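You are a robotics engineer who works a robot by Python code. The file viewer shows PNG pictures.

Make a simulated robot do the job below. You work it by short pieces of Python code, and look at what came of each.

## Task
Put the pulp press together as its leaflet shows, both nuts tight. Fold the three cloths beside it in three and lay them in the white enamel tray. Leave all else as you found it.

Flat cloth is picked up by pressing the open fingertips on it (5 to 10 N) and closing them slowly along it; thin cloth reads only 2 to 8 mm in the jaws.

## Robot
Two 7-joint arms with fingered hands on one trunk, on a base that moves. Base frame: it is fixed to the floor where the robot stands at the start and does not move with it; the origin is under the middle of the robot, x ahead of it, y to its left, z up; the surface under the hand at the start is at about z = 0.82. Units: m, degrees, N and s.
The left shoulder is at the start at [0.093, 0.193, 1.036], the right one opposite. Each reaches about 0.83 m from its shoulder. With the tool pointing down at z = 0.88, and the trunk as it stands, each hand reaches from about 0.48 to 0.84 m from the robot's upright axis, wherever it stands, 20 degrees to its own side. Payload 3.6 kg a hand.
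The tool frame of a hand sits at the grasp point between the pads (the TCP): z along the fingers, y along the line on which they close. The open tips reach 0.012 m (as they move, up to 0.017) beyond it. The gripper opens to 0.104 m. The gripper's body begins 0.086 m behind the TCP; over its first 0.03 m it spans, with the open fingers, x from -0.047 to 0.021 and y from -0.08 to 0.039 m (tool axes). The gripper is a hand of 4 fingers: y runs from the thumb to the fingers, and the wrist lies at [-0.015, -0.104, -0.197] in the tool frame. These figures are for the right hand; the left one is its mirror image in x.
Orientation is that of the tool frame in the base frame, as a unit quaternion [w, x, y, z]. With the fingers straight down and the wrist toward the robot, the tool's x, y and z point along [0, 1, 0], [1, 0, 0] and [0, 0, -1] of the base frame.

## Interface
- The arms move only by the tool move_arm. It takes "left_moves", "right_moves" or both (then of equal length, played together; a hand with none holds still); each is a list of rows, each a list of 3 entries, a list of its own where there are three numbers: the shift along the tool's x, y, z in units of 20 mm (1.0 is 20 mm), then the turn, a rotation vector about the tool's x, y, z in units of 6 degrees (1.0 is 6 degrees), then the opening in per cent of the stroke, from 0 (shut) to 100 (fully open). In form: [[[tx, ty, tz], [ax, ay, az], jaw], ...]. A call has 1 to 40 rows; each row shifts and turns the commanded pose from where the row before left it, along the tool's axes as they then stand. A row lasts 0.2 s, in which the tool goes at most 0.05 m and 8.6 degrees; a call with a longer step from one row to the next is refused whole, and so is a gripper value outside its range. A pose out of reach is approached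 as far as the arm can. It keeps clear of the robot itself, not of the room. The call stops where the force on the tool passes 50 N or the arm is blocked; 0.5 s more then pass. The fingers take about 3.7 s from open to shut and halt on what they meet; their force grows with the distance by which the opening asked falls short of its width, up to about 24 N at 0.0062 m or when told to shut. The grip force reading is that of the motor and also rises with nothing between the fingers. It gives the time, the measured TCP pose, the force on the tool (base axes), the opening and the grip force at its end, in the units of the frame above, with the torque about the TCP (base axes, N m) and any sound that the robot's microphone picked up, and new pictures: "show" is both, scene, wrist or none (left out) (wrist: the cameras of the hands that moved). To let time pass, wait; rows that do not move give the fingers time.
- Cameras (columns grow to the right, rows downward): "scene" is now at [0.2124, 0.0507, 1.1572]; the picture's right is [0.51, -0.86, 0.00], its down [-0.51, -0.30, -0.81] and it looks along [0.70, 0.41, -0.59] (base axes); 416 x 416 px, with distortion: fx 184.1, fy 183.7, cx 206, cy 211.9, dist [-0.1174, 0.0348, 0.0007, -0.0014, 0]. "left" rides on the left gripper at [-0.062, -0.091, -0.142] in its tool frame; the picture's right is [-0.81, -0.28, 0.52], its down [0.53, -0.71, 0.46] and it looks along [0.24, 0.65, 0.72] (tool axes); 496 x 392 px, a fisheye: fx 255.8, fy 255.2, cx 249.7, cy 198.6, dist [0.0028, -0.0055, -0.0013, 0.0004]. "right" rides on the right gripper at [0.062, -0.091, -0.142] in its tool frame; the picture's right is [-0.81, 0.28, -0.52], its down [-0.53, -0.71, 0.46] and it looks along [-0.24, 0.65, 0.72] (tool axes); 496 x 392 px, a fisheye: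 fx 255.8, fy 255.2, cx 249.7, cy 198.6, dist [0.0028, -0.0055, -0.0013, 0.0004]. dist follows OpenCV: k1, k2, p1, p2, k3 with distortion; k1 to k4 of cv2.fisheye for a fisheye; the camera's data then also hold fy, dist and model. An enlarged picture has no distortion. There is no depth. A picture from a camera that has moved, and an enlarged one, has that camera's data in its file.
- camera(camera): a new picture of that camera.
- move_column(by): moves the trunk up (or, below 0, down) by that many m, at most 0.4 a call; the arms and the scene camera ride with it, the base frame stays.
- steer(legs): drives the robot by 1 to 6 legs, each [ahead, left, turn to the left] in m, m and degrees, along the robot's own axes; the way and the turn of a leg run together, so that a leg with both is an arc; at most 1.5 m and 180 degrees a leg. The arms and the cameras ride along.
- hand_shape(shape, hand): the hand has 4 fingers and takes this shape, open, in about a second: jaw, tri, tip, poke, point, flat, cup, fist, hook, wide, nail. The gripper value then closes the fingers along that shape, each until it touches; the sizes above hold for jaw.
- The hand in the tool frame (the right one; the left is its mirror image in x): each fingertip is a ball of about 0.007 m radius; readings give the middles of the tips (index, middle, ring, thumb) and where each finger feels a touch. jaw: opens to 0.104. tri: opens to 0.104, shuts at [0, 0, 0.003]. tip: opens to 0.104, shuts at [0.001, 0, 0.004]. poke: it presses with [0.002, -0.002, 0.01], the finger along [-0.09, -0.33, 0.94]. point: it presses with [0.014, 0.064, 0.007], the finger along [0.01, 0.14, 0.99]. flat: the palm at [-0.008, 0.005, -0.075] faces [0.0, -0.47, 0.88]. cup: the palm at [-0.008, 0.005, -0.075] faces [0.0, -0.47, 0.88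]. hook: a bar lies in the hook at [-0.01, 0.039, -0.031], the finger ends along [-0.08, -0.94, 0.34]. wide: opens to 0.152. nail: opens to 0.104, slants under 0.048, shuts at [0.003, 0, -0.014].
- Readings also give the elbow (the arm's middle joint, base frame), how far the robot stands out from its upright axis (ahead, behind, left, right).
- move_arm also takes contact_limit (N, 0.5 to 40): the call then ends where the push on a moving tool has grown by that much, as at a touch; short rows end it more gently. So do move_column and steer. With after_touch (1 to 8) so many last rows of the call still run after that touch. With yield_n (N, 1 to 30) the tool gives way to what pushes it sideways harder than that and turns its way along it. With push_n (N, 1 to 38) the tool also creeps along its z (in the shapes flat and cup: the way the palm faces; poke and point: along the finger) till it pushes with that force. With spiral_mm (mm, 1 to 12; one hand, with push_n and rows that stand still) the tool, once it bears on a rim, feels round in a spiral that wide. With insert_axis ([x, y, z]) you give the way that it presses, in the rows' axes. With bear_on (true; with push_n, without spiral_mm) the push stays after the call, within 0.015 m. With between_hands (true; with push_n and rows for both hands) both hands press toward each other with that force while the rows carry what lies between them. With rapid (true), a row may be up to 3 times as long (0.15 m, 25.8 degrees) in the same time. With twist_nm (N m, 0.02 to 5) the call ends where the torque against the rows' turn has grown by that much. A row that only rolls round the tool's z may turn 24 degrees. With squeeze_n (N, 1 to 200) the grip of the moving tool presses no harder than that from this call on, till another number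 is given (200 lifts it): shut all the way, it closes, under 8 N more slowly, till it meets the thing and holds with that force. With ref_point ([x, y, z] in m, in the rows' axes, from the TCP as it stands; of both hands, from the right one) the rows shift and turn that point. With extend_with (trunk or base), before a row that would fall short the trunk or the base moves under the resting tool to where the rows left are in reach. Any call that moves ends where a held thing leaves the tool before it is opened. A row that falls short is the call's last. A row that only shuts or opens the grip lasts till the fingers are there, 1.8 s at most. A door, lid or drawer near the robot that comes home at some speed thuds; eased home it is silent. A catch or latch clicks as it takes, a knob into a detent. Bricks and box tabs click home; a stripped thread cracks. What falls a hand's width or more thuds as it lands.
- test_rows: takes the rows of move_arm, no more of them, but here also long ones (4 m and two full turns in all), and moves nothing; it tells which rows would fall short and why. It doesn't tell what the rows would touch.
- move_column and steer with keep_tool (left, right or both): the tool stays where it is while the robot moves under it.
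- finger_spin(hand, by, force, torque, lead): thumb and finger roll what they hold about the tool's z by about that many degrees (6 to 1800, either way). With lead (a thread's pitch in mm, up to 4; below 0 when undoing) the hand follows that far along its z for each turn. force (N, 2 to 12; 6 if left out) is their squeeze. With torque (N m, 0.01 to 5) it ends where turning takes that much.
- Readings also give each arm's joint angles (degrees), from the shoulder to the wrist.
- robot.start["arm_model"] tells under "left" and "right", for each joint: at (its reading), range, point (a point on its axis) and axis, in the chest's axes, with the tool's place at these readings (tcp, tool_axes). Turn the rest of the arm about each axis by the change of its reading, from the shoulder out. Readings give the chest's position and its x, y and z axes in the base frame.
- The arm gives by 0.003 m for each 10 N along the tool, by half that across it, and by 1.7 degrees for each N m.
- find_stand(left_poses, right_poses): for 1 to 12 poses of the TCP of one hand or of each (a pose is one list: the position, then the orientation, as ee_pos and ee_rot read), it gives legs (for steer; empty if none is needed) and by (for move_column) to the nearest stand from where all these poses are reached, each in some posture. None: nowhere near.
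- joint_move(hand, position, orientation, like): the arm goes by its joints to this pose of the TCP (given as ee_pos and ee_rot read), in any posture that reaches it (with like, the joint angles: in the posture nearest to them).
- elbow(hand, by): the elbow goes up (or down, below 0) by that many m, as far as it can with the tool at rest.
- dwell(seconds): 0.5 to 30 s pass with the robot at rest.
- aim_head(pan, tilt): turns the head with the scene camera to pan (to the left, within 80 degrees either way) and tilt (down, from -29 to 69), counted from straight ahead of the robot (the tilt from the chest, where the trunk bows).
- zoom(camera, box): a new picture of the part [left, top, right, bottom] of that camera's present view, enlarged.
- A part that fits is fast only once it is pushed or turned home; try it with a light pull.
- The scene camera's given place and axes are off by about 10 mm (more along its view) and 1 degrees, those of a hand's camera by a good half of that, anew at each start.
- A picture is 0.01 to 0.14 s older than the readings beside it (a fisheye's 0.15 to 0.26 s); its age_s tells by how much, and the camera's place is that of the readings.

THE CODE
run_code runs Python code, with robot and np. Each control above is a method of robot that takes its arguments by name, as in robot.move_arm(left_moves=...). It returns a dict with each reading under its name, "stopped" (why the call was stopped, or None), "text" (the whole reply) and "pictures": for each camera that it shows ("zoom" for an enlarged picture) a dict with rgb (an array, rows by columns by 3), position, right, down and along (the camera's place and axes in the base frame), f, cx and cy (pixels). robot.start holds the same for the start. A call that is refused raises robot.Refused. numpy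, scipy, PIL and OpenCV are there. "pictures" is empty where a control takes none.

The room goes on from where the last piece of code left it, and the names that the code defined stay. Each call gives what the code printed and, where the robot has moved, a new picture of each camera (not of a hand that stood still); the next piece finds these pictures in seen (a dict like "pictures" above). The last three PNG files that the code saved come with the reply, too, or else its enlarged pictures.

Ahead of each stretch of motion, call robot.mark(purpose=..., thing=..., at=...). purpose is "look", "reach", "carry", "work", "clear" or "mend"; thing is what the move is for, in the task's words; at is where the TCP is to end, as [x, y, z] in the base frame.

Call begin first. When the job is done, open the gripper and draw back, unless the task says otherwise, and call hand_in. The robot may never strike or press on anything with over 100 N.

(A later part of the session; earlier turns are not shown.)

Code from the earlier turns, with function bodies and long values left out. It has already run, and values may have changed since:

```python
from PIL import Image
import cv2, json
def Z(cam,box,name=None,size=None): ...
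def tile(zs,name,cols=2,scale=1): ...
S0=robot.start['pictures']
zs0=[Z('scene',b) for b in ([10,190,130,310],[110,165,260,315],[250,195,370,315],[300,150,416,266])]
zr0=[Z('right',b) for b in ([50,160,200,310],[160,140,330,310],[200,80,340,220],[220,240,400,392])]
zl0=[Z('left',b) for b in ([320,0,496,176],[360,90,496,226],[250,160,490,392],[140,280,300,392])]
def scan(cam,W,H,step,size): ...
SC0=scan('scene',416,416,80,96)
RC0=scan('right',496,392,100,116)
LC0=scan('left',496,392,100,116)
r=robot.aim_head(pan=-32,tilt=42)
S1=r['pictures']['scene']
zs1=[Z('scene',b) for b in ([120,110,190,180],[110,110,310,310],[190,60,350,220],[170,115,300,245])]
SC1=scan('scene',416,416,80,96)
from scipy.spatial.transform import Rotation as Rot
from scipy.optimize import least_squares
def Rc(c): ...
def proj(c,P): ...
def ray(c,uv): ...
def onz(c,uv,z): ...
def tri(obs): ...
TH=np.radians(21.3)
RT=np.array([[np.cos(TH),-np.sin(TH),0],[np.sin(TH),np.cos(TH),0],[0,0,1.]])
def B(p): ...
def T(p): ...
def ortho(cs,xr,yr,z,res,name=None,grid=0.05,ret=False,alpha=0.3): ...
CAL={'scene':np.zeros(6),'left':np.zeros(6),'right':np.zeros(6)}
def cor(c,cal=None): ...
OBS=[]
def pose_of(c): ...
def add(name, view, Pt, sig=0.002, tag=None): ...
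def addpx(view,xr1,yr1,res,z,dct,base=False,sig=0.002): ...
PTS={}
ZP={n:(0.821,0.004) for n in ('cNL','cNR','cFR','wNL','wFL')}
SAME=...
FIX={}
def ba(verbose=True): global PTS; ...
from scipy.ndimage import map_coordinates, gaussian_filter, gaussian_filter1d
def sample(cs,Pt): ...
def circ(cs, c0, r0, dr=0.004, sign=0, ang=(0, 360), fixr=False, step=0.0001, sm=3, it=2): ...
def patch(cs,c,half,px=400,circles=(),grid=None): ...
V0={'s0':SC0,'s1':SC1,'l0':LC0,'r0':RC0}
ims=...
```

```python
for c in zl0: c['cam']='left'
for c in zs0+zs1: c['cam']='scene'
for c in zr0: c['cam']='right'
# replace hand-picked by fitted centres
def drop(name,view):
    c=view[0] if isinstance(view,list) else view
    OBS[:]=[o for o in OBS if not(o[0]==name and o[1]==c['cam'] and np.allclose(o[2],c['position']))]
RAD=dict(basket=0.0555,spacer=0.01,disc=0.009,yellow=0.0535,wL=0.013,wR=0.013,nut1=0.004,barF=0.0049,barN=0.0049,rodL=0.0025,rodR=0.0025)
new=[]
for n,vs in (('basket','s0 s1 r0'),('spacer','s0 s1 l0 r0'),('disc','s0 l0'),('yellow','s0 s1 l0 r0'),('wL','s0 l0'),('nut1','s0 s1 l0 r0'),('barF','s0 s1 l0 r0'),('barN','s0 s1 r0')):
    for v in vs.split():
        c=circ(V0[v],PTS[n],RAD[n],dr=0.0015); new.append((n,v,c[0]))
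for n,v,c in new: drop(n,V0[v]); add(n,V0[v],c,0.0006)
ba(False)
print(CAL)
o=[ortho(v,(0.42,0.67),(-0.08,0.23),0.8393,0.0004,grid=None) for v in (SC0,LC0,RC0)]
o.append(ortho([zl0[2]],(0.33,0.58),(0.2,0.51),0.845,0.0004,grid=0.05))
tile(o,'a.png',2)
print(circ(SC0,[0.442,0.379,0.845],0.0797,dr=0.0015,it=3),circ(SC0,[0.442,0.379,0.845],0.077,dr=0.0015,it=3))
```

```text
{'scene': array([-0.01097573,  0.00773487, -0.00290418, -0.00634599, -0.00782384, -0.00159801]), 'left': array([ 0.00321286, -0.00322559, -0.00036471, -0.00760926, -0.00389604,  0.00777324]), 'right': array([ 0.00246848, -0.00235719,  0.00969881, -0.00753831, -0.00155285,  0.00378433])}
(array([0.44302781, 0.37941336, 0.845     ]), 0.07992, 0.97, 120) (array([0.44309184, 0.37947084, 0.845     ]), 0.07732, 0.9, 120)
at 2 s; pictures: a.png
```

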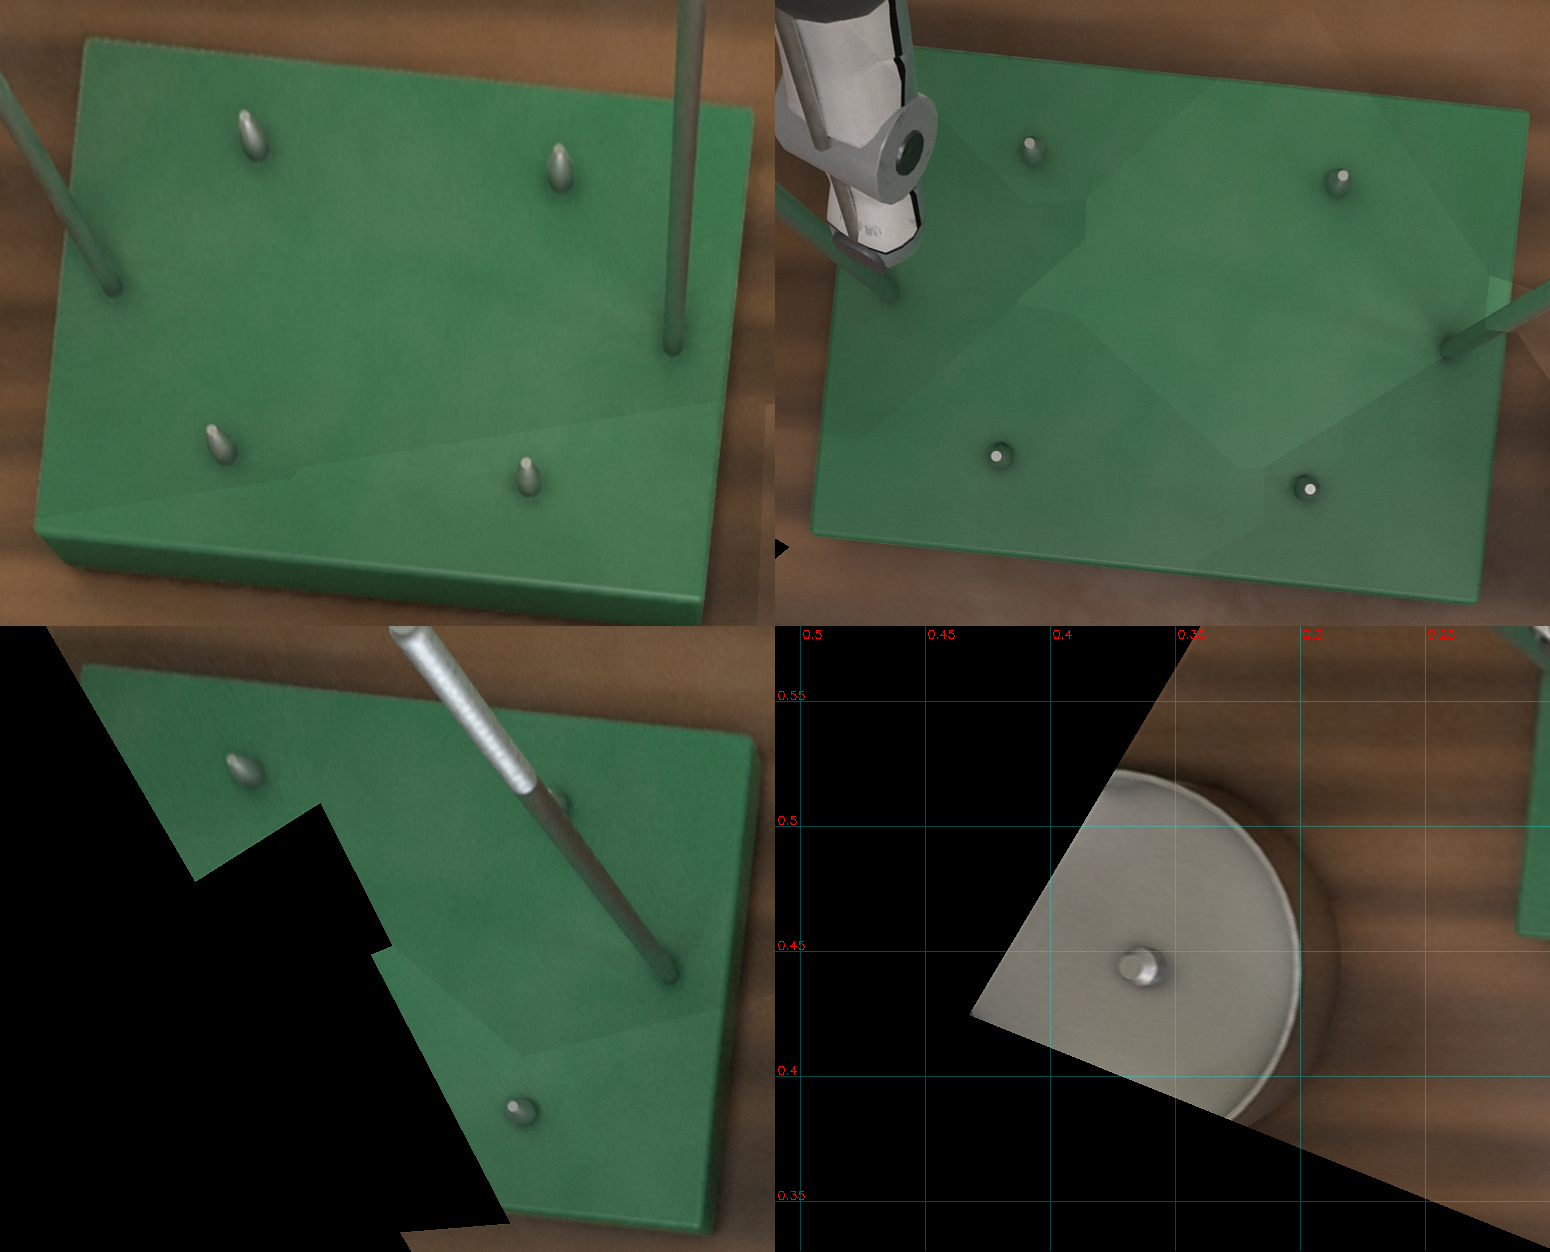

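```python
addpx(SC0,0.67,0.23,0.0004,0.8393,dict(sFL=(244,115),sFR=(559,149),sNL=(211,429),sNR=(526,463)),sig=0.001)
addpx(LC0,0.67,0.23,0.0004,0.8393,dict(sFL=(254.5,143),sFR=(568,175.5),sNL=(221,456),sNR=(535,489)),sig=0.001)
addpx(RC0,0.67,0.23,0.0004,0.8393,dict(sFL=(231,132),sNR=(513,481)),sig=0.001)
SAME+=[('sFL','sFR'),('sFR','sNR'),('sNR','sNL')]
drop('pan',SC0); add('pan',SC0,[0.44305,0.37944,0.845],0.0006)
c=circ([zl0[2]],[0.443,0.379,0.845],0.0772,dr=0.002,sign=1,ang=(-135,5),fixr=True); print(c)
add('pan',[zl0[2]],c[0],0.002)
add('peg',[zl0[2]],[0.58-341*0.0004,0.51-(1131-775)*0.0004,0.845],0.002)
add('peg',SC0,[0.55-216*0.00055,0.485-226*0.00055,0.845],0.002)
ba(['pan','peg','sFL','sFR','sNL','sNR','rodL','rodR','bNR'])
C=np.mean([PTS[k] for k in ('sFL','sFR','sNL','sNR')],0); print(C,(PTS['rodL']+PTS['rodR'])/2,[np.linalg.norm(PTS[k]-C) for k in ('sFL','sFR','sNL','sNR')])

# ---------- motion helpers (table frame) ----------
ST=dict(robot.start); ST.update({k:v for k,v in r.items() if k!='pictures'})
JAW={'left':100.,'right':100.}
RTr=Rot.from_matrix(RT)
def upd(res):
    ST.update({k:v for k,v in res.items() if k not in('pictures',)}); return res
def pose(h):
    q=ST[h+'_ee_rot']; return T(ST[h+'_ee_pos']), RTr.inv()*Rot.from_quat([q[1],q[2],q[3],q[0]])
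RDOWN=Rot.from_matrix(np.array([[0,1,0],[1,0,0],[0,0,-1.]]).T)
def ori(yaw=0,pitch=0,roll=0):
    # yaw: heading of tool y in the table frame; pitch>0: fingers lean forward (along tool y); roll>0: fingers lean to the left
    return Rot.from_euler('z',yaw,degrees=True)*Rot.from_euler('y',-pitch,degrees=True)*Rot.from_euler('x',roll,degrees=True)*RDOWN
def ypr(R):
    e=(R*RDOWN.inv()).as_euler('ZYX',degrees=True); return np.round([e[0],-e[1],e[2]],1)
def plist(p,R):
    q=(RTr*R).as_quat(); return [float(v) for v in B(p)]+[float(q[3]),float(q[0]),float(q[1]),float(q[2])]
def dense(h,wps,blend=0.04,start=None):
    p0,R0=start or pose(h)
    W=[(np.array(p0,float),R0,JAW[h])]
    for w in wps:
        w=list(w)+[None]*(3-len(w))
        W.append((W[-1][0] if w[0] is None else np.array(w[0],float),W[-1][1] if w[1] is None else w[1],W[-1][2] if w[2] is None else w[2]))
    Pn=[W[0][0]];Q=[W[0][1].as_quat()];J=[W[0][2]];ds=0.001
    for a,b in zip(W[:-1],W[1:]):
        rv=(a[1].inv()*b[1]).as_rotvec()
        L=max(np.linalg.norm(b[0]-a[0]),np.degrees(np.linalg.norm(rv))*0.005,ds); n=int(np.ceil(L/ds)); t=np.arange(1,n+1)/n
        Pn+=list(a[0]+(b[0]-a[0])*t[:,None]); Q+=list((a[1]*Rot.from_rotvec(rv*t[:,None])).as_quat()); J+=list(a[2]+(b[2]-a[2])*t)
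    Pn=np.array(Pn);Q=np.array(Q);J=np.array(J)
    for i in range(1,len(Q)):
        if Q[i]@Q[i-1]<0:Q[i]*=-1
    X=np.c_[Pn,Q,J]; k=min(int(blend/ds),len(X)-1)
    if k>1:
        Xp=np.r_[2*X[0]-X[k:0:-1],X,2*X[-1]-X[-2:-k-2:-1]]; w=np.hanning(2*k+1);w/=w.sum()
        X=np.stack([np.convolve(Xp[:,j],w,'valid') for j in range(8)],1)
    return X
def nrows(X,v,w=7.5):
    R=Rot.from_quat(X[:,3:7]); c=np.maximum(np.linalg.norm(np.diff(X[:,:3],axis=0),axis=1)/v,np.degrees((R[:-1].inv()*R[1:]).magnitude())/w)+1e-9
    return np.r_[0,np.cumsum(c)]
def torows(X,v,n=None,ease=True,w=7.5):
    s=nrows(X,v,w); n=n or max(1,int(np.ceil(s[-1]))+(2 if ease and s[-1]>2 else 0))
    wt=np.ones(n)
    if ease and n>=5: wt[[0,-1]]=0.35; wt[[1,-2]]=0.75
    t=np.r_[0,np.cumsum(wt)]/wt.sum()*s[-1]
    Y=np.stack([np.interp(t,s,X[:,j]) for j in range(8)],1); R=Rot.from_quat(Y[:,3:7]); rows=[]
    for i in range(n):
        rows.append([[float(x) for x in R[i].inv().apply(Y[i+1,:3]-Y[i,:3])/0.02],[float(x) for x in np.degrees((R[i].inv()*R[i+1]).as_rotvec())/6],float(np.clip(Y[i+1,7],0,100))])
    return rows
def plan(left=None,right=None,v=0.04,blend=0.04,ease=True,hold=0,n=None,w=7.5):
    Xs={h:dense(h,wp,blend) for h,wp in (('left',left),('right',right)) if wp}
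    n=n or max(len(torows(X,v,None,ease,w)) for X in Xs.values())
    out={}
    for h,X in Xs.items():
        rows=torows(X,v,n,ease,w); out[h+'_moves']=rows+[[[0,0,0],[0,0,0],rows[-1][2]]]*hold
    return out
def rep(hs=('left','right'),res=None):
    for h in hs:
        p,R=pose(h); print(h,'p',np.round(p,4),'ypr',ypr(R),'F',np.round(T(ST[h+'_ft_force']),1),'M',np.round(T(ST[h+'_ft_torque']),2),'gap',ST[h+'_finger_gap'],'grip',ST[h+'_grip_force'],ST[h+'_shape'],'q',ST[h+'_joint angles'])
    if res is not None:
        known=('time_s','left_ee','right_ee','left_ft','right_ft','left_finger_gap','right_finger_gap','left_grip','right_grip','left_shape','right_shape','left_joint','right_joint','left_elbow','right_elbow','trunk travel','robot x','stands out','chest','head pan','left_fingertips','right_fingertips')
        print('t',res.get('time_s'),'stopped:',res.get('stopped'),'|',[l for l in res['text'].split('\n') if not l.startswith(known)])
def go(left=None,right=None,v=0.04,blend=0.04,ease=True,hold=0,n=None,w=7.5,quiet=False,**kw):
    m=plan(left,right,v,blend,ease,hold,n,w)
    res=upd(robot.move_arm(**m,**kw))
    for k in m: JAW[k[:-6]]=m[k][-1][2]
    if not quiet: rep([k[:-6] for k in m],res)
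    return res
def test(left=None,right=None,v=0.04,blend=0.04):
    m=plan(left,right,v,blend); res=robot.test_rows(**m); print(len(list(m.values())[0]),'rows:',res['text']); return res
def mark(purpose,thing,at): robot.mark(purpose=purpose,thing=thing,at=[round(float(x),4) for x in B(at)])
rep()
test(left=[([0.45,0.37,0.95],ori(-5)),([0.443,0.379,0.845],ori(-5)),([0.443,0.379,1.05],),([0.54,0.072,1.05],ori(-6)),([0.54,0.072,0.86],)])
test(right=[([0.4677,-0.156,1.0],ori(0)),([0.4677,-0.156,0.88],ori(0)),([0.4677,-0.156,1.1],),([0.54,0.072,1.1],ori(10)),([0.54,0.072,0.91],)])
```

```text
(array([0.44299159, 0.3796471 , 0.845     ]), 0.0772, 1.0, 113)
scene [-11.    7.7  -3. ] [-0.38 -0.47 -0.1 ] sd [0.8 2.1 1.3]
left [ 3.2 -3.4 -0.5] [-0.46 -0.2   0.43] sd [2.9 2.2 1.6]
right [ 2.2 -2.5  9.7] [-0.44 -0.16  0.25] sd [2.2 2.4 1.4]
bNR [ 0.4297 -0.0519  0.8387] sd [2.3 1.5 2.2] res [('s', 0.5), ('s', 1.0), ('l', 1.9), ('r', 1.6)]
pan [0.4433 0.3795 0.8451] sd [3.  3.7 2.6] res [('s', 0.0), ('l', 0.1)]
peg [0.443  0.3811 0.8293] sd [3.  4.1 3.2] res [('l', 0.4), ('s', 0.5)]
rodL [0.553  0.1829 1.0073] sd [3.3 2.6 2. ] res [('s', 0.7), ('l', 0.2)]
rodR [ 0.5295 -0.0391  1.0072] sd [2.9 1.9 2. ] res [('s', 0.2), ('l', 0.1), ('r', 0.2)]
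sFL [0.6078 0.1262 0.8518] sd [3.6 2.5 2.2] res [('s', 0.1), ('l', 0.2), ('r', 0.5)]
sFR [0.595  0.0053 0.8517] sd [3.5 2.1 2.1] res [('s', 0.1), ('l', 0.0)]
sNL [0.487  0.139  0.8518] sd [2.7 2.1 2.2] res [('s', 0.1), ('l', 0.0)]
sNR [0.4741 0.018  0.8517] sd [2.6 1.7 2.1] res [('s', 0.1), ('l', 0.1), ('r', 0.1)]
[0.54100784 0.07212374 0.85174906] [0.54128178 0.07187813 1.00723476] [0.08593517106543011, 0.08596590463354728, 0.08596228285280234, 0.08601268668350474]
left p [0.5726 0.1046 1.0324] ypr [-21.1  -0.1  -0.1] F [0. 0. 0.] M [0. 0. 0.] gap 0.1038 grip 0.1 jaw q [127.2, 70.0, -52.0, 113.6, 80.9, -98.1, 39.1]
right p [ 0.4299 -0.2406  1.0516] ypr [-21.3   0.2   0. ] F [-0.1  0.   0. ] M [-0.01 -0.01  0.  ] gap 0.1038 grip 0.0 jaw q [153.2, 36.3, -79.2, 114.0, -95.3, 97.6, -103.4]
29 rows: every row is in reach
left fingertips at the last pose, as now bent (base frame): [[0.535, 0.272, 0.857], [0.531, 0.289, 0.856], [0.528, 0.306, 0.86], [0.42, 0.247, 0.858]]
23 rows: right hand would fall short: row 19, 20, 21, 22, 23 (row 19: the arm would meet the other arm; short by 0.022 m and 0.0 degrees; another posture of the arm reaches the last pose; with extend_with the robot looks for a place from which the rows are in reach)
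right fingertips at the last pose, as now bent (base frame): [[0.523, 0.298, 0.907], [0.533, 0.284, 0.906], [0.541, 0.27, 0.91], [0.426, 0.232, 0.908]]
at 2 s; pictures: scene
```

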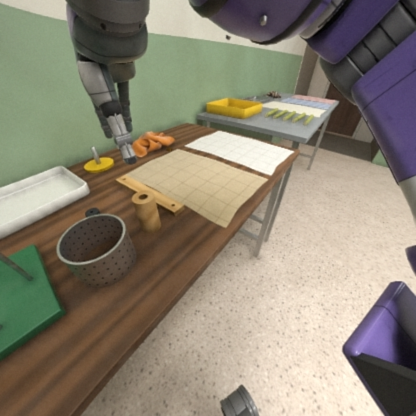

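```python
mark('look','pulp press',pose('left')[0])
r=upd(robot.aim_head(pan=32,tilt=42))
mark('reach','drip pan',[0.4433,0.3705,0.92])
r=upd(robot.hand_shape(shape='wide',hand='left')); JAW['left']=100
print(ST['left_fingertips'],ST['left_finger_gap'])
r=go(left=[([0.54,0.16,1.075],ori(-14),85),([0.46,0.36,1.04],ori(0),70),([0.4433,0.3705,0.92],ori(0),66)],hold=2)
print(ST['left_fingertips'])
```

```text
[[-0.0053, 0.0824, -0.0131], [0.0108, 0.082, -0.0121], [0.0279, 0.0822, -0.0152], [-0.0002, -0.083, -0.0137]] 0.1503
left p [0.4438 0.3708 0.9202] ypr [-0.4  0.1  0.2] F [ 0.2 -0.2  0.4] M [0.03 0.05 0.02] gap 0.1041 grip 0.0 wide q [137.9, 131.2, -76.5, 128.8, 86.3, -77.1, 18.2]
t 7.7 stopped: None | ['left_mean force: [0.05, -0.18, 0.07]', 'right_mean force: [-0.13, -0.15, 0.25]', "left joints allow a turn about the tool's z of: [110.0, -190.0]"]
[[-0.0063, 0.0571, 0.0026], [0.0115, 0.0579, 0.004], [0.0271, 0.0581, -0.0007], [0.0004, -0.0578, 0.0015]]
at 8 s; pictures: scene, left
```

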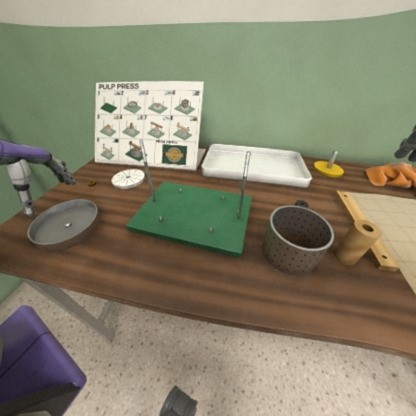

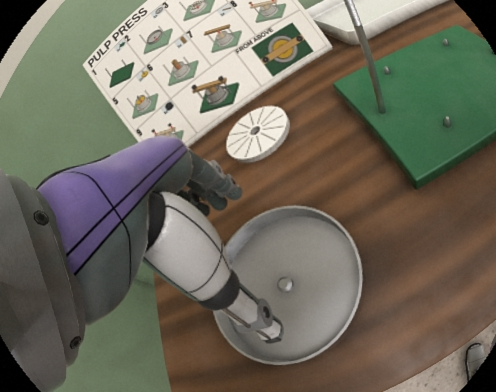

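```python
def cam(name):
    c=robot.camera(camera=name)['pictures'][name]; c['cam']=name; return c
def look(c,Pt,half,minpx=24):
    # enlarged picture round a point (table frame); c: that camera's present picture
    cc=cor(c); Pt=np.array(Pt,float)
    off=np.array([[0,0,0],[1,0,0],[-1,0,0],[0,1,0],[0,-1,0],[.7,.7,0],[-.7,.7,0],[.7,-.7,0],[-.7,-.7,0],[0,0,.5],[0,0,-.5]])*half
    uv=proj(cc,B(Pt+off)); H,W=c['rgb'].shape[:2]
    m=(uv.min(0)+uv.max(0))/2; s=max((uv.max(0)-uv.min(0)).max()/2,minpx)
    s=min(s,H/2-1); m=np.clip(m,[s,s],[W-s,H-s])
    z=robot.zoom(camera=c['cam'],box=[int(m[0]-s),int(m[1]-s),int(m[0]+s),int(m[1]+s)])['pictures']['zoom']; z['cam']=c['cam']
    return z
def visible(c,Pt,m=4):
    uv=proj(cor(c),B(Pt))[0]; H,W=c['rgb'].shape[:2]; return m<uv[0]<W-m and m<uv[1]<H-m
RAD.update(pan=0.0772,sFL=0.002,sFR=0.002,sNL=0.002,sNR=0.002)
def meas(c,names,dr=0.002,minq=0.75,sig=0.0006,save=None,doadd=True):
    ims=[]
    for n in names:
        if not visible(c,PTS[n]): print(n,'out of view'); continue
        r_=RAD[n]; z=look(c,PTS[n],r_*1.15+0.008)
        f=circ([z],PTS[n],r_,dr=min(dr,r_*0.7),it=3,sm=3 if r_>0.003 else 2)
        ok=f[2]>=minq and abs(f[1]-r_)<max(0.0004,0.02*r_) and f[3]>80
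        print(c['cam'],n,'d',np.round((f[0]-PTS[n])[:2]*1000,1),f[1:],'ok' if ok else 'BAD')
        if ok and doadd: drop(n,c); add(n,[z],f[0],sig if r_>0.003 else sig*1.5)
        im=patch([z],f[0],r_*1.15+0.006,300,[f[1]]); cv2.putText(im,n,(4,14),0,0.5,(255,255,0),1); ims.append(im)
    if save and ims: tile(ims,save,min(5,len(ims)))
cs=cam('scene'); cl=cam('left')
tile([Z('scene',[92,78,152,138]),Z('scene',[146,78,206,138]),Z('scene',[146,112,206,172]),Z('scene',[0,135,110,245])],'a.png',2,1.5)
meas(cl,['pan','disc','sFL','sNL','sNR','sFR','rodL','wL'],save='b.png')
meas(cs,['pan','disc','basket','spacer','yellow','barF','barN','wL','wR','sNL','sNR'],save='c.png')
ba(['pan','disc','basket','rodL','rodR','sNL','sNR'])
```

```text
left pan d [-0.  -0.1] (0.07731, 0.89, 120) ok
left disc d [-0.4 -0.2] (0.00908, 1.0, 120) ok
left sFL d [-0.5  1. ] (0.00198, 0.96, 120) ok
left sNL d [-0.2  0.8] (0.00199, 1.0, 120) ok
sNR out of view
left sFR d [-0.  1.] (0.00202, 0.87, 120) ok
rodL out of view
left wL d [ 0.  -1.7] (0.01356, 0.48, 120) BAD
scene pan d [-0.2 -0.1] (0.07728, 0.9, 120) ok
scene disc d [-0.2 -0.1] (0.00902, 1.0, 120) ok
scene basket d [-0.1 -0.2] (0.05558, 1.0, 120) ok
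scene spacer d [-0.2 -0.1] (0.01002, 1.0, 120) ok
scene yellow d [-0.5  0.2] (0.05365, 0.93, 120) ok
scene barF d [-0.3 -0. ] (0.00494, 0.98, 120) ok
scene barN d [-0.  -0.1] (0.00501, 1.0, 120) ok
scene wL d [-0.4 -0.4] (0.01294, 1.0, 120) ok
wR out of view
scene sNL d [-0.4 -0.4] (0.00201, 0.96, 120) ok
scene sNR d [ 0.  -0.1] (0.00201, 1.0, 120) ok
scene [-11.1   6.9  -3.5] [-0.43 -0.52 -0.12] sd [0.5 1.1 0.9]
left [ 2.2 -4.  -0.8] [-0.54 -0.19  0.42] sd [0.9 1.1 1.1]
right [ 3.1 -3.1  9.2] [-0.45 -0.22  0.21] sd [1.2 0.9 1. ]
basket [ 0.4687 -0.1569  0.9   ] sd [0.7 0.9 1.4] res [('l', 0.7), ('s', 0.1), ('s', 0.0), ('r', 0.1), ('s', 0.1)]
disc [0.6785 0.3318 0.8299] sd [1.3 1.1 1.5] res [('s', 0.1), ('l', 0.1), ('l', 0.1), ('s', 0.1)]
pan [0.4444 0.38   0.8455] sd [1.1 0.9 1.5] res [('s', 0.1), ('l', 0.1), ('l', 0.0), ('s', 0.1)]
rodL [0.5541 0.1832 1.008 ] sd [1.2 1.1 1.4] res [('s', 0.7), ('l', 0.1)]
rodR [ 0.5305 -0.0394  1.0079] sd [0.9 0.9 1.4] res [('s', 0.2), ('l', 0.1), ('r', 0.2)]
sNL [0.4882 0.1392 0.8518] sd [0.9 0.8 1.4] res [('s', 0.2), ('l', 0.1), ('l', 0.1), ('s', 0.3)]
sNR [0.4752 0.0179 0.8519] sd [0.8 0.8 1.4] res [('s', 0.0), ('l', 0.1), ('r', 0.1), ('s', 0.1)]
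at 8 s; pictures: a.png, b.png, c.png
```

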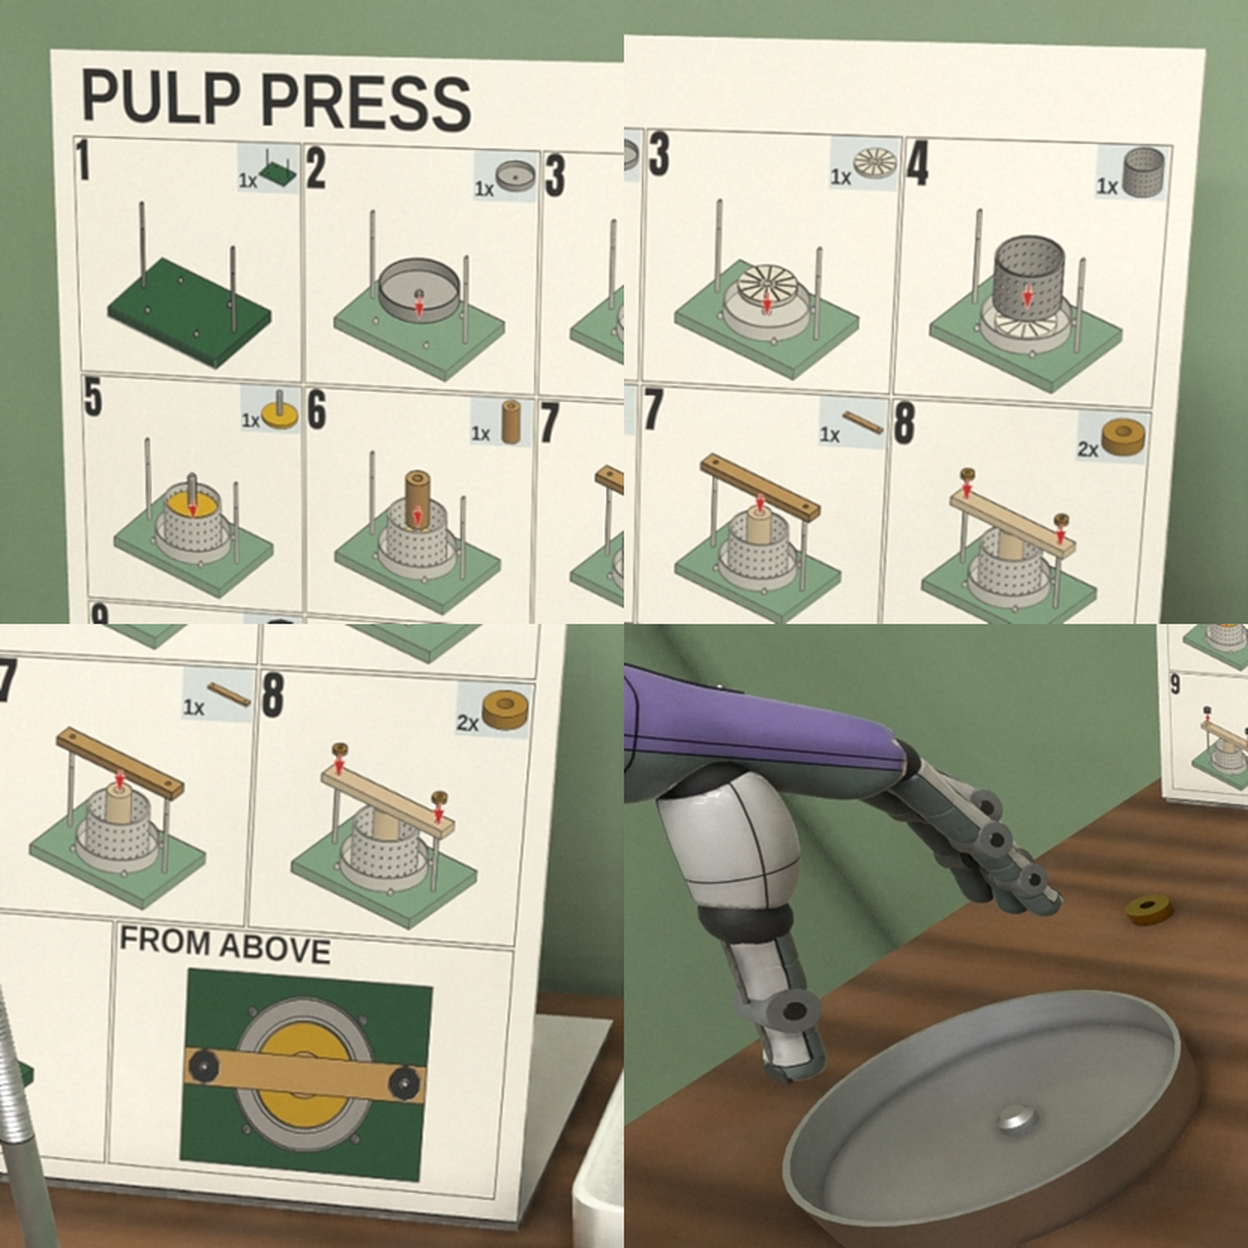

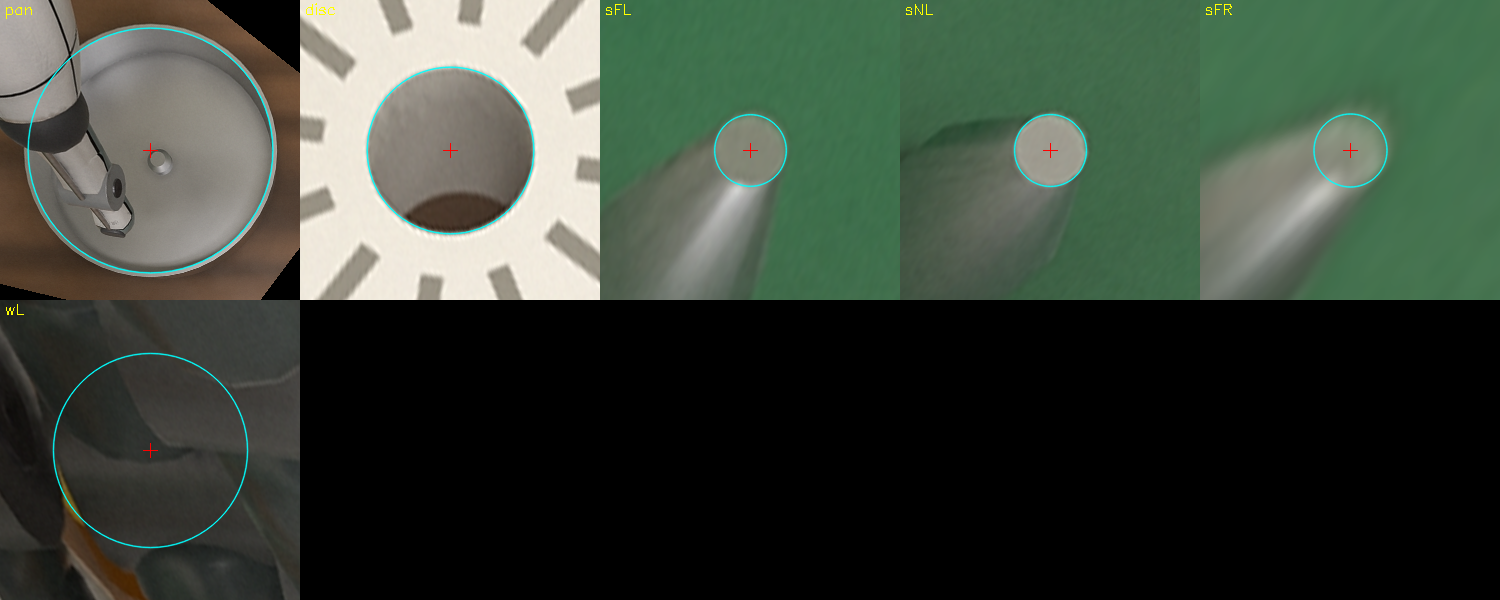

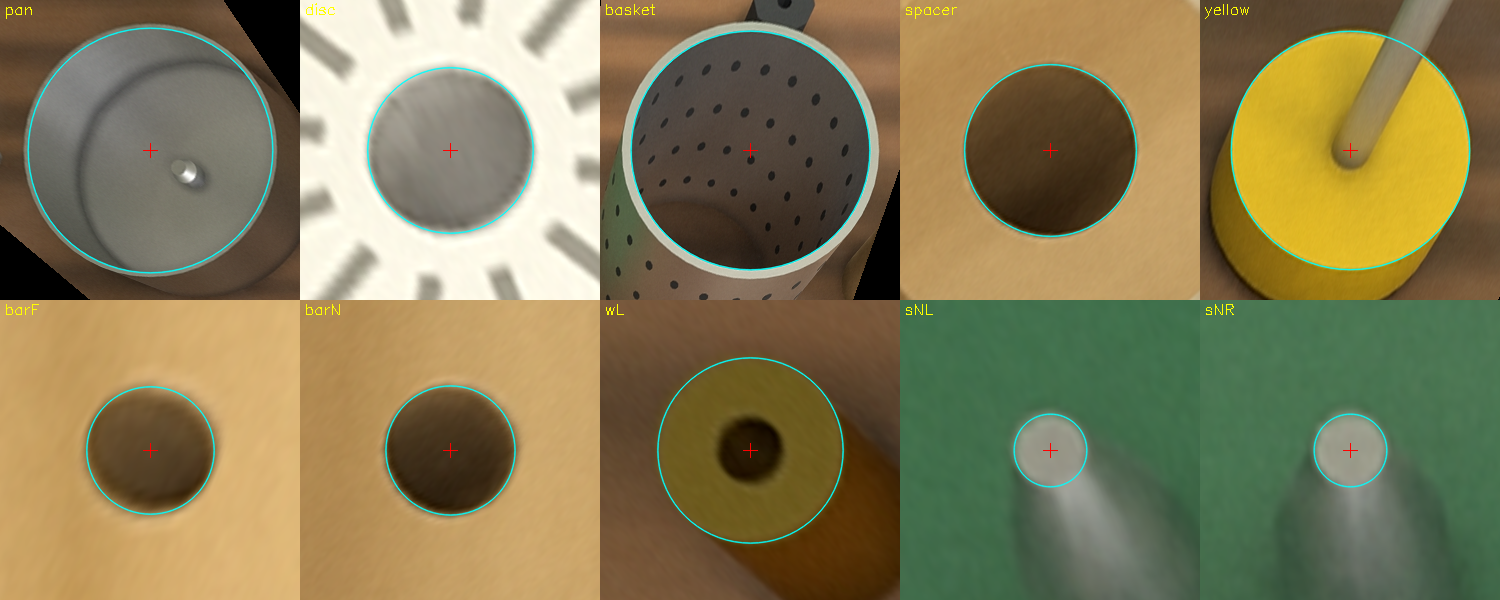

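```python
pp=PTS['pan']; g=np.array([pp[0],pp[1]-0.009,0.8365])
mark('reach','drip pan',g)
r=go(left=[(g+[0,0,0.02],ori(0),71),(g,ori(0),72)],v=0.02,blend=0.005,contact_limit=6)
print(ST['left_fingertips'])
if not r['stopped']:
    r=go(left=[(g-[0,0,0.004],ori(0),85)],n=4,ease=False,hold=4)
    print(ST['left_fingertips'])
```

```text
left p [0.4439 0.3704 0.8366] ypr [ 0.5  0.1 -0.1] F [ 0.   0.3 -0.1] M [-0.04 -0.    0.  ] gap 0.1053 grip 0.1 wide q [139.4, 135.9, -94.7, 131.4, 74.6, -64.5, 18.8]
t 11.6 stopped: None | ["left joints allow a turn about the tool's z of: [150.0, -130.0]"]
[[-0.0064, 0.0612, 0.001], [0.0116, 0.0616, 0.0032], [0.0267, 0.0621, -0.001], [-0.0002, -0.0629, 0.0004]]
left p [0.4446 0.3714 0.8328] ypr [-0.1  0.1  0.1] F [ 0.5 -0.1  0.7] M [ 0.07 -0.25  0.04] gap 0.129 grip 0.1 wide q [139.3, 136.0, -95.5, 131.0, 74.4, -63.5, 18.0]
t 13.7 stopped: None | ['left_mean force: [-0.34, -0.27, 0.07]', 'left_touch: [-, [0.0119, 0.0798, -0.0125], [0.0318, 0.0777, -0.0084], [-0.0033, -0.0718, -0.0036]]', 'right_mean force: [-0.14, -0.25, 0.1]', "left joints allow a turn about the tool's z of: [150.0, -130.0]"]
[[-0.0063, 0.0685, -0.0045], [0.0108, 0.0702, -0.0043], [0.0272, 0.0702, -0.0065], [0.0002, -0.0634, -0.0026]]
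at 14 s; pictures: scene, left
```

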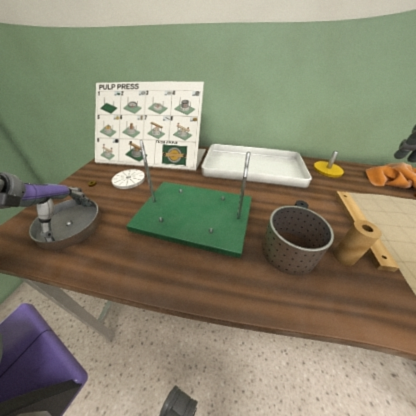

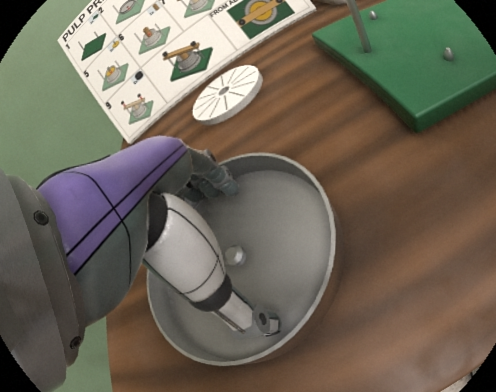

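```python
mark('carry','drip pan',[0.542,0.065,0.86])
p,R=pose('left')
r=go(left=[(p+[0,0,0.035],)],v=0.012,hold=2)
print(ST['left_fingertips'])
cs=cam('scene'); cl=cam('left')
p,R=pose('left')
zs=look(cs,p,0.11); zl=look(cl,p,0.1)
tile([zs,zl],'a.png',2,1.4)
```

```text
left p [0.4445 0.3716 0.8676] ypr [-0.1 -0.2 -0.1] F [-0.2 -0.2 -0.3] M [ 0.02 -0.05  0.02] gap 0.1296 grip 0.0 wide q [138.8, 134.4, -87.8, 130.5, 79.7, -69.1, 17.9]
t 15.7 stopped: None | ['left_mean force: [0.19, -0.24, -0.1]', 'right_mean force: [-0.11, -0.23, 0.11]', "left joints allow a turn about the tool's z of: [130.0, -190.0]"]
[[-0.006, 0.0709, -0.0048], [0.0109, 0.0715, -0.0038], [0.0278, 0.0732, -0.0071], [0.0003, -0.072, -0.0051]]
at 16 s; pictures: scene, left, a.png
```

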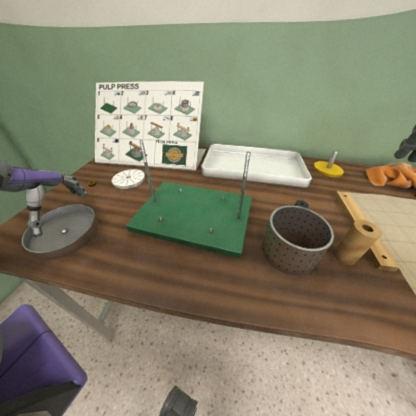

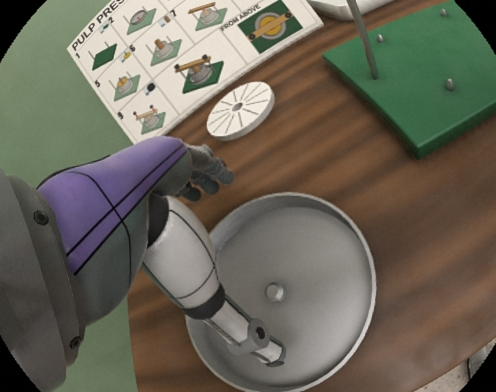

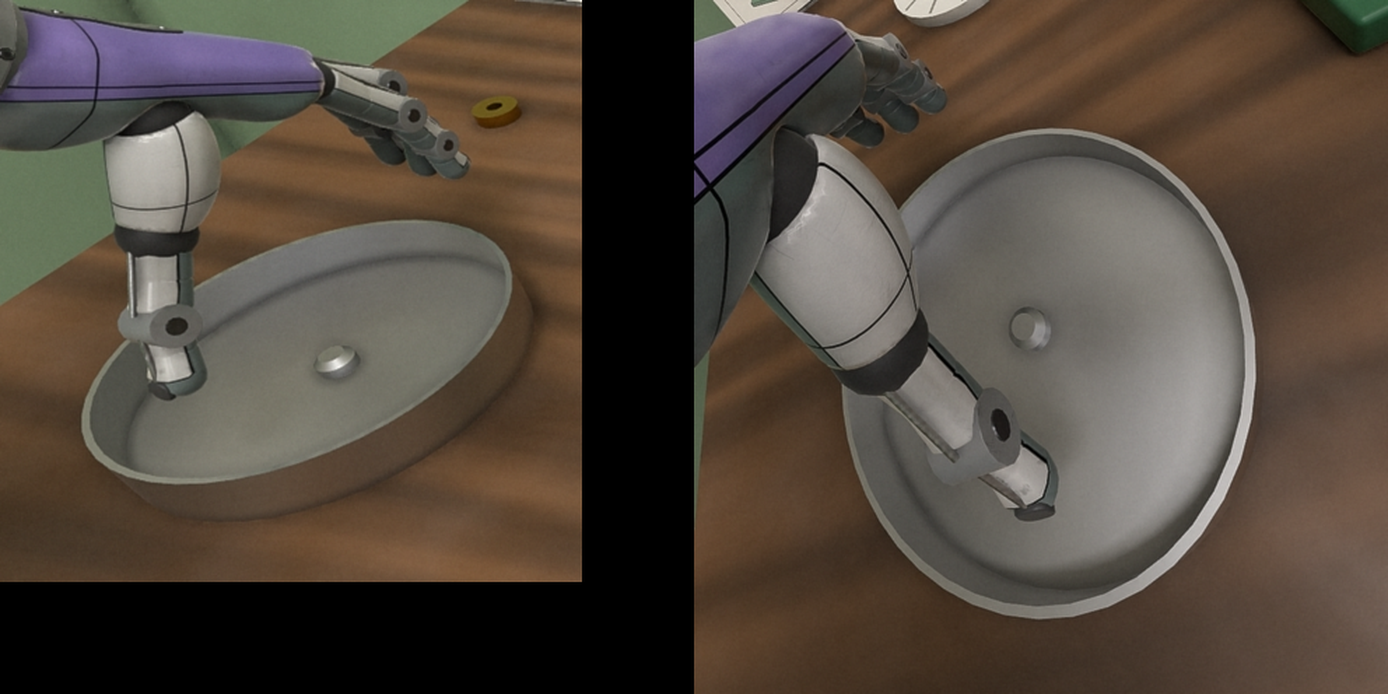

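```python
def refind(cs_,n,guess,r_=None,dr=0.008):
    out=[]
    for c in cs_:
        z=look(c,guess,(r_ or RAD[n])*1.15+0.012)
        f=circ([z],guess,r_ or RAD[n],dr=dr,it=4); out.append((z,f)); print(c['cam'],np.round(f[0],4),f[1:])
    return out
o=refind([cs,cl],'pan',PTS['pan']+[0.004,0,0],r_=0.08)
tile([patch([z],f[0],0.1,400,[0.08]) for z,f in o],'a.png',2)
C=np.mean([PTS[k] for k in ('sFL','sFR','sNL','sNR')],0); print(C)
for yaw,pit in ((0,15),(-20,15),(0,20)):
    d=np.array([np.cos(np.radians(yaw)),np.sin(np.radians(yaw)),0])
    a=np.r_[o[0][1][0][:2],0.838]-0.0786*d; b=np.r_[C[:2],0.86]-0.0786*d
    test(left=[(a+[0,0,0.04],ori(yaw,pit)),(a,),(a+[0,0,0.05],),([0.36,0.1,0.9],),(b+[0,0,0.03],),(b,)])
    print(robot.find_stand(left_poses=[plist(a,ori(yaw,pit)),plist(b,ori(yaw,pit)),plist([0.678,0.325,0.83],ori(0)),plist([0.542,0.065,0.86],ori(0))])['text'])
```

```text
scene [0.4483 0.3769 0.8455] (0.07985, 0.46, 120)
left [0.4494 0.3813 0.8455] (0.0797, 0.52, 120)
[0.54229861 0.07215576 0.85192749]
16 rows: left hand would fall short: row 2, 3, 4, 6, 7, 8, 9, 10, 11, 12 (row 2: joint 2 at its end (1 is at the shoulder); short by 0.003 m and 1.0 degrees; the last pose is in reach with the trunk moved by 0.15 m; with extend_with the robot looks for a place from which the rows are in reach)
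left fingertips at the last pose, as now bent (base frame): [[0.47, 0.254, 0.883], [0.465, 0.27, 0.883], [0.459, 0.286, 0.887], [0.339, 0.21, 0.846]]
legs: [[0.075, 0.0, 0.0]]
by: 0.2
18 rows: left hand would fall short: row 4, 5, 9, 10, 11, 12, 13, 14 (row 4: joint 1, 2 at its end (1 is at the shoulder); short by 0.023 m and 7.0 degrees; the last pose is in reach with the trunk moved by 0.15 m; with extend_with the robot looks for a place from which the rows are in reach)
left fingertips at the last pose, as now bent (base frame): [[0.467, 0.257, 0.883], [0.468, 0.274, 0.883], [0.468, 0.291, 0.887], [0.329, 0.261, 0.846]]
legs: [[0.075, 0.0, 0.0]]
by: 0.2
16 rows: left hand would fall short: row 3, 4, 7, 8, 9, 10, 11, 12 (row 3: joint 2 at its end (1 is at the shoulder); short by 0.027 m and 7.0 degrees; the last pose is in reach with the trunk moved by 0.15 m; with extend_with the robot looks for a place from which the rows are in reach)
left fingertips at the last pose, as now bent (base frame): [[0.468, 0.253, 0.889], [0.463, 0.27, 0.888], [0.456, 0.285, 0.893], [0.34, 0.211, 0.84]]
legs: [[0.075, 0.0, 0.0]]
by: 0.2
at 16 s; pictures: scene, a.png
```

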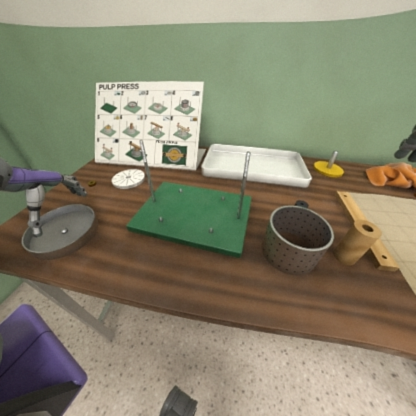

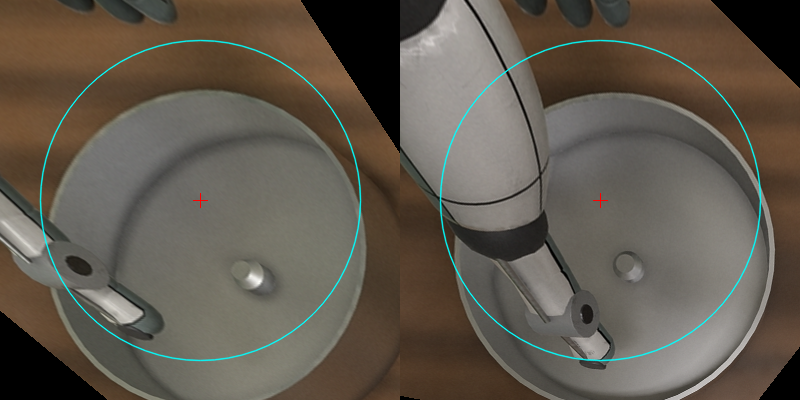

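```python
o=refind([cs,cl],'pan',np.array([0.424,0.374,0.8455]),r_=0.08,dr=0.003)
PAN=np.mean([f[0] for z,f in o],0)
OLD=dict(PTS)
def retire(n,new=None):
    # the part has moved: keep its old sightings under another name
    k=n+'_%d'%len(OBS)
    OBS[:]=[((k,)+o[1:]) if o[0]==n else o for o in OBS]
    if n in PTS: PTS[k]=PTS.pop(n)
    SAME[:]=[tuple(k if a==n else a for a in s) for s in SAME]
    if n in ZP: ZP[k]=ZP.pop(n)
    if new is not None: PTS[n]=np.array(new,float)
retire('pan',PAN); retire('peg')
mark('mend','drip pan',PAN+[-0.0786,0,0.03])
r=upd(robot.move_column(by=0.17,keep_tool='left')); rep(res=r); print(ST['chest position'],ST['chest axes'])
r=upd(robot.steer(legs=[[0,0.0,21.3]],keep_tool='left')); rep(res=r); print(ST['robot x, y, heading'],ST['chest position'],ST['stands out'])
```

```text
scene [0.4234 0.3743 0.8455] (0.08007, 0.93, 120)
left [0.4231 0.3743 0.8455] (0.08013, 0.9, 120)
left p [0.4446 0.3717 0.8669] ypr [-0.1 -0.2  0. ] F [ 0.2 -0.1 -0.3] M [ 0.01 -0.    0.  ] gap 0.129 grip 0.1 wide q [140.5, 132.9, -126.4, 122.3, 53.3, -50.2, 22.4]
right p [ 0.4298 -0.2405  1.2206] ypr [-21.3  -0.    0. ] F [ 0.1 -0.4  0.3] M [0.07 0.04 0.01] gap 0.1038 grip 0.1 jaw q [133.6, 32.8, -70.1, 107.4, -102.4, 103.4, -109.6]
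t 18.8 stopped: None | []
[0.0451, 0.0, 1.2085] [[0.9036, 0.0, -0.4283], [0.0, 1.0, 0.0], [0.4283, 0.0, 0.9036]]
left p [0.4455 0.3707 0.8678] ypr [-0.2 -0.1 -0.2] F [0.1 0.3 0.1] M [-0.04  0.03 -0.02] gap 0.129 grip 0.1 wide q [143.3, 84.7, -147.6, 116.3, 44.4, -35.3, 56.5]
right p [ 0.4878 -0.0686  1.2215] ypr [ 0.   0.2 -0. ] F [0.4 0.  0.1] M [-0.01  0.07  0.01] gap 0.1038 grip 0.0 jaw q [133.2, 32.9, -70.4, 107.6, -102.7, 103.1, -109.6]
t 22.2 stopped: None | []
[0.0015, 0.0024, 21.2] [0.0412, 0.016, 1.2116] [0.56, 0.26, 0.57, 0.41]
at 22 s; pictures: scene, right, 165_zoom.png, 166_zoom.png
```

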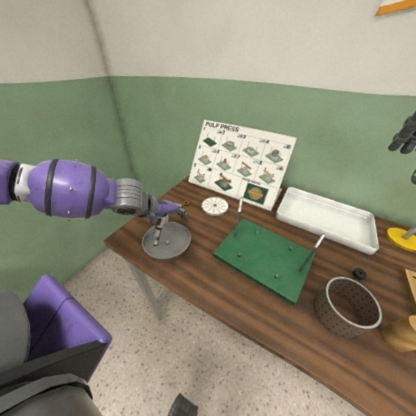

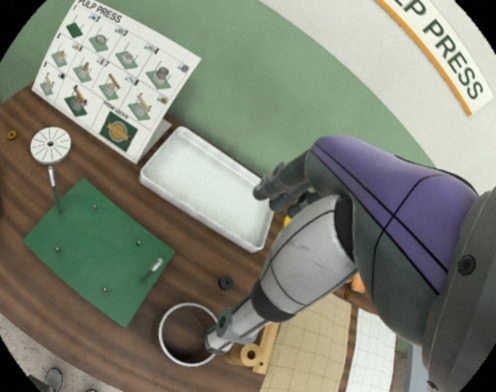

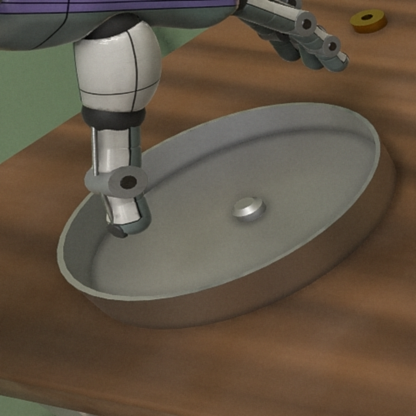

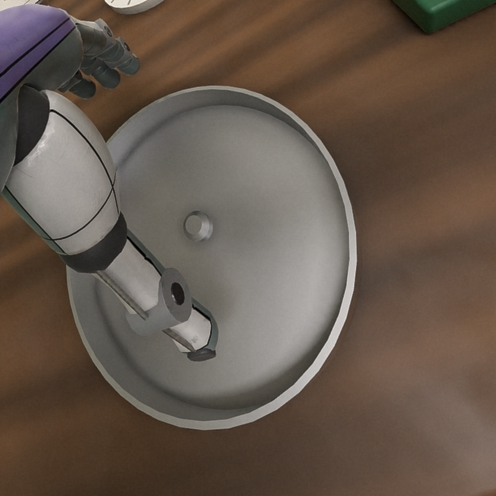

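```python
cs=cam('scene'); cr=cam('right'); cl=cam('left')
meas(cs,['disc','basket','sFL','sFR','sNL','sNR','rodL','rodR','wL','nut1','yellow','spacer'],dr=0.003,save='a.png',doadd=False)
meas(cr,['disc','basket','sFL','sFR','sNL','sNR','rodL','rodR','wL','nut1','spacer'],dr=0.003,save='b.png',doadd=False)
meas(cl,['disc','sFL','sNL','pan'],dr=0.003,doadd=False)
print(ST['left_elbow'])
for yaw,pit in ((0,15),(20,15)):
    d=np.array([np.cos(np.radians(yaw)),np.sin(np.radians(yaw)),0])
    a=np.r_[PAN[:2],0.838]-0.0786*d; b=np.r_[C[:2],0.86]-0.0786*np.array([1,0,0])
    test(left=[(a+[0,0,0.04],ori(yaw,pit)),(a,),(a+[0,0,0.05],),([0.33,0.1,0.9],ori(0,pit)),(b+[0,0,0.03],),(b,)])
```

```text
scene disc d [-0.2 -0.1] (0.009, 1.0, 120) ok
scene basket d [-0.  -0.3] (0.05578, 1.0, 120) ok
scene sFL d [-0.2 -0.2] (0.00204, 0.91, 120) ok
scene sFR d [-0. -0.] (0.00205, 0.97, 120) ok
scene sNL d [-0.1 -0.4] (0.002, 1.0, 120) ok
scene sNR d [ 0.1 -0.1] (0.00201, 1.0, 120) ok
scene rodL d [-0.1 -0.3] (0.00352, 0.69, 120) BAD
scene rodR d [ 0.4 -0.3] (0.00303, 0.8, 120) BAD
scene wL d [-0.4 -0.5] (0.013, 1.0, 120) ok
scene nut1 d [ 0.1 -0.2] (0.0041, 1.0, 120) ok
scene yellow d [ 0.2 -0.6] (0.054, 0.96, 85) ok
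spacer out of view
right disc d [-1.   2.5] (0.00902, 1.0, 120) ok
right basket d [0.7 1.9] (0.05582, 0.86, 120) ok
right sFL d [ 1.3 -1.1] (0.00201, 0.73, 120) BAD
right sFR d [ 0.3 -1.2] (0.00199, 0.71, 120) BAD
right sNL d [-0.2  2. ] (0.00201, 1.0, 120) ok
right sNR d [0.3 2.2] (0.002, 1.0, 120) ok
right rodL d [-0.3  1.9] (0.00356, 0.81, 120) BAD
right rodR d [0.1 1.8] (0.00347, 0.81, 120) BAD
right wL d [-1.5  2. ] (0.01303, 1.0, 120) ok
right nut1 d [0.9 2.4] (0.00411, 1.0, 118) ok
right spacer d [1.1 1.9] (0.01007, 1.0, 120) ok
left disc d [ 0.6 -0. ] (0.00914, 1.0, 120) ok
left sFL d [ 0.2 -0.2] (0.00204, 0.9, 120) ok
left sNL d [-0.2  0.2] (0.00201, 1.0, 120) ok
left pan d [0.4 0.6] (0.0777, 0.9, 120) ok
[-0.076, 0.509, 1.203]
17 rows: left hand would fall short: row 7, 8, 9, 10, 11, 12 (row 7: joint 4 at its end (1 is at the shoulder); short by 0.027 m and 0.0 degrees; another posture of the arm reaches the last pose; with extend_with the robot looks for a place from which the rows are in reach)
left fingertips at the last pose, as now bent (base frame): [[0.471, 0.255, 0.883], [0.466, 0.271, 0.883], [0.46, 0.287, 0.886], [0.34, 0.21, 0.846]]
17 rows: left hand would fall short: row 6, 7, 8, 9, 10, 11, 12 (row 6: joint 4 at its end (1 is at the shoulder); short by 0.015 m and 0.0 degrees; another posture of the arm reaches the last pose; with extend_with the robot looks for a place from which the rows are in reach)
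left fingertips at the last pose, as now bent (base frame): [[0.471, 0.254, 0.883], [0.466, 0.271, 0.883], [0.46, 0.286, 0.886], [0.34, 0.21, 0.846]]
at 22 s; pictures: scene, a.png, b.png
```

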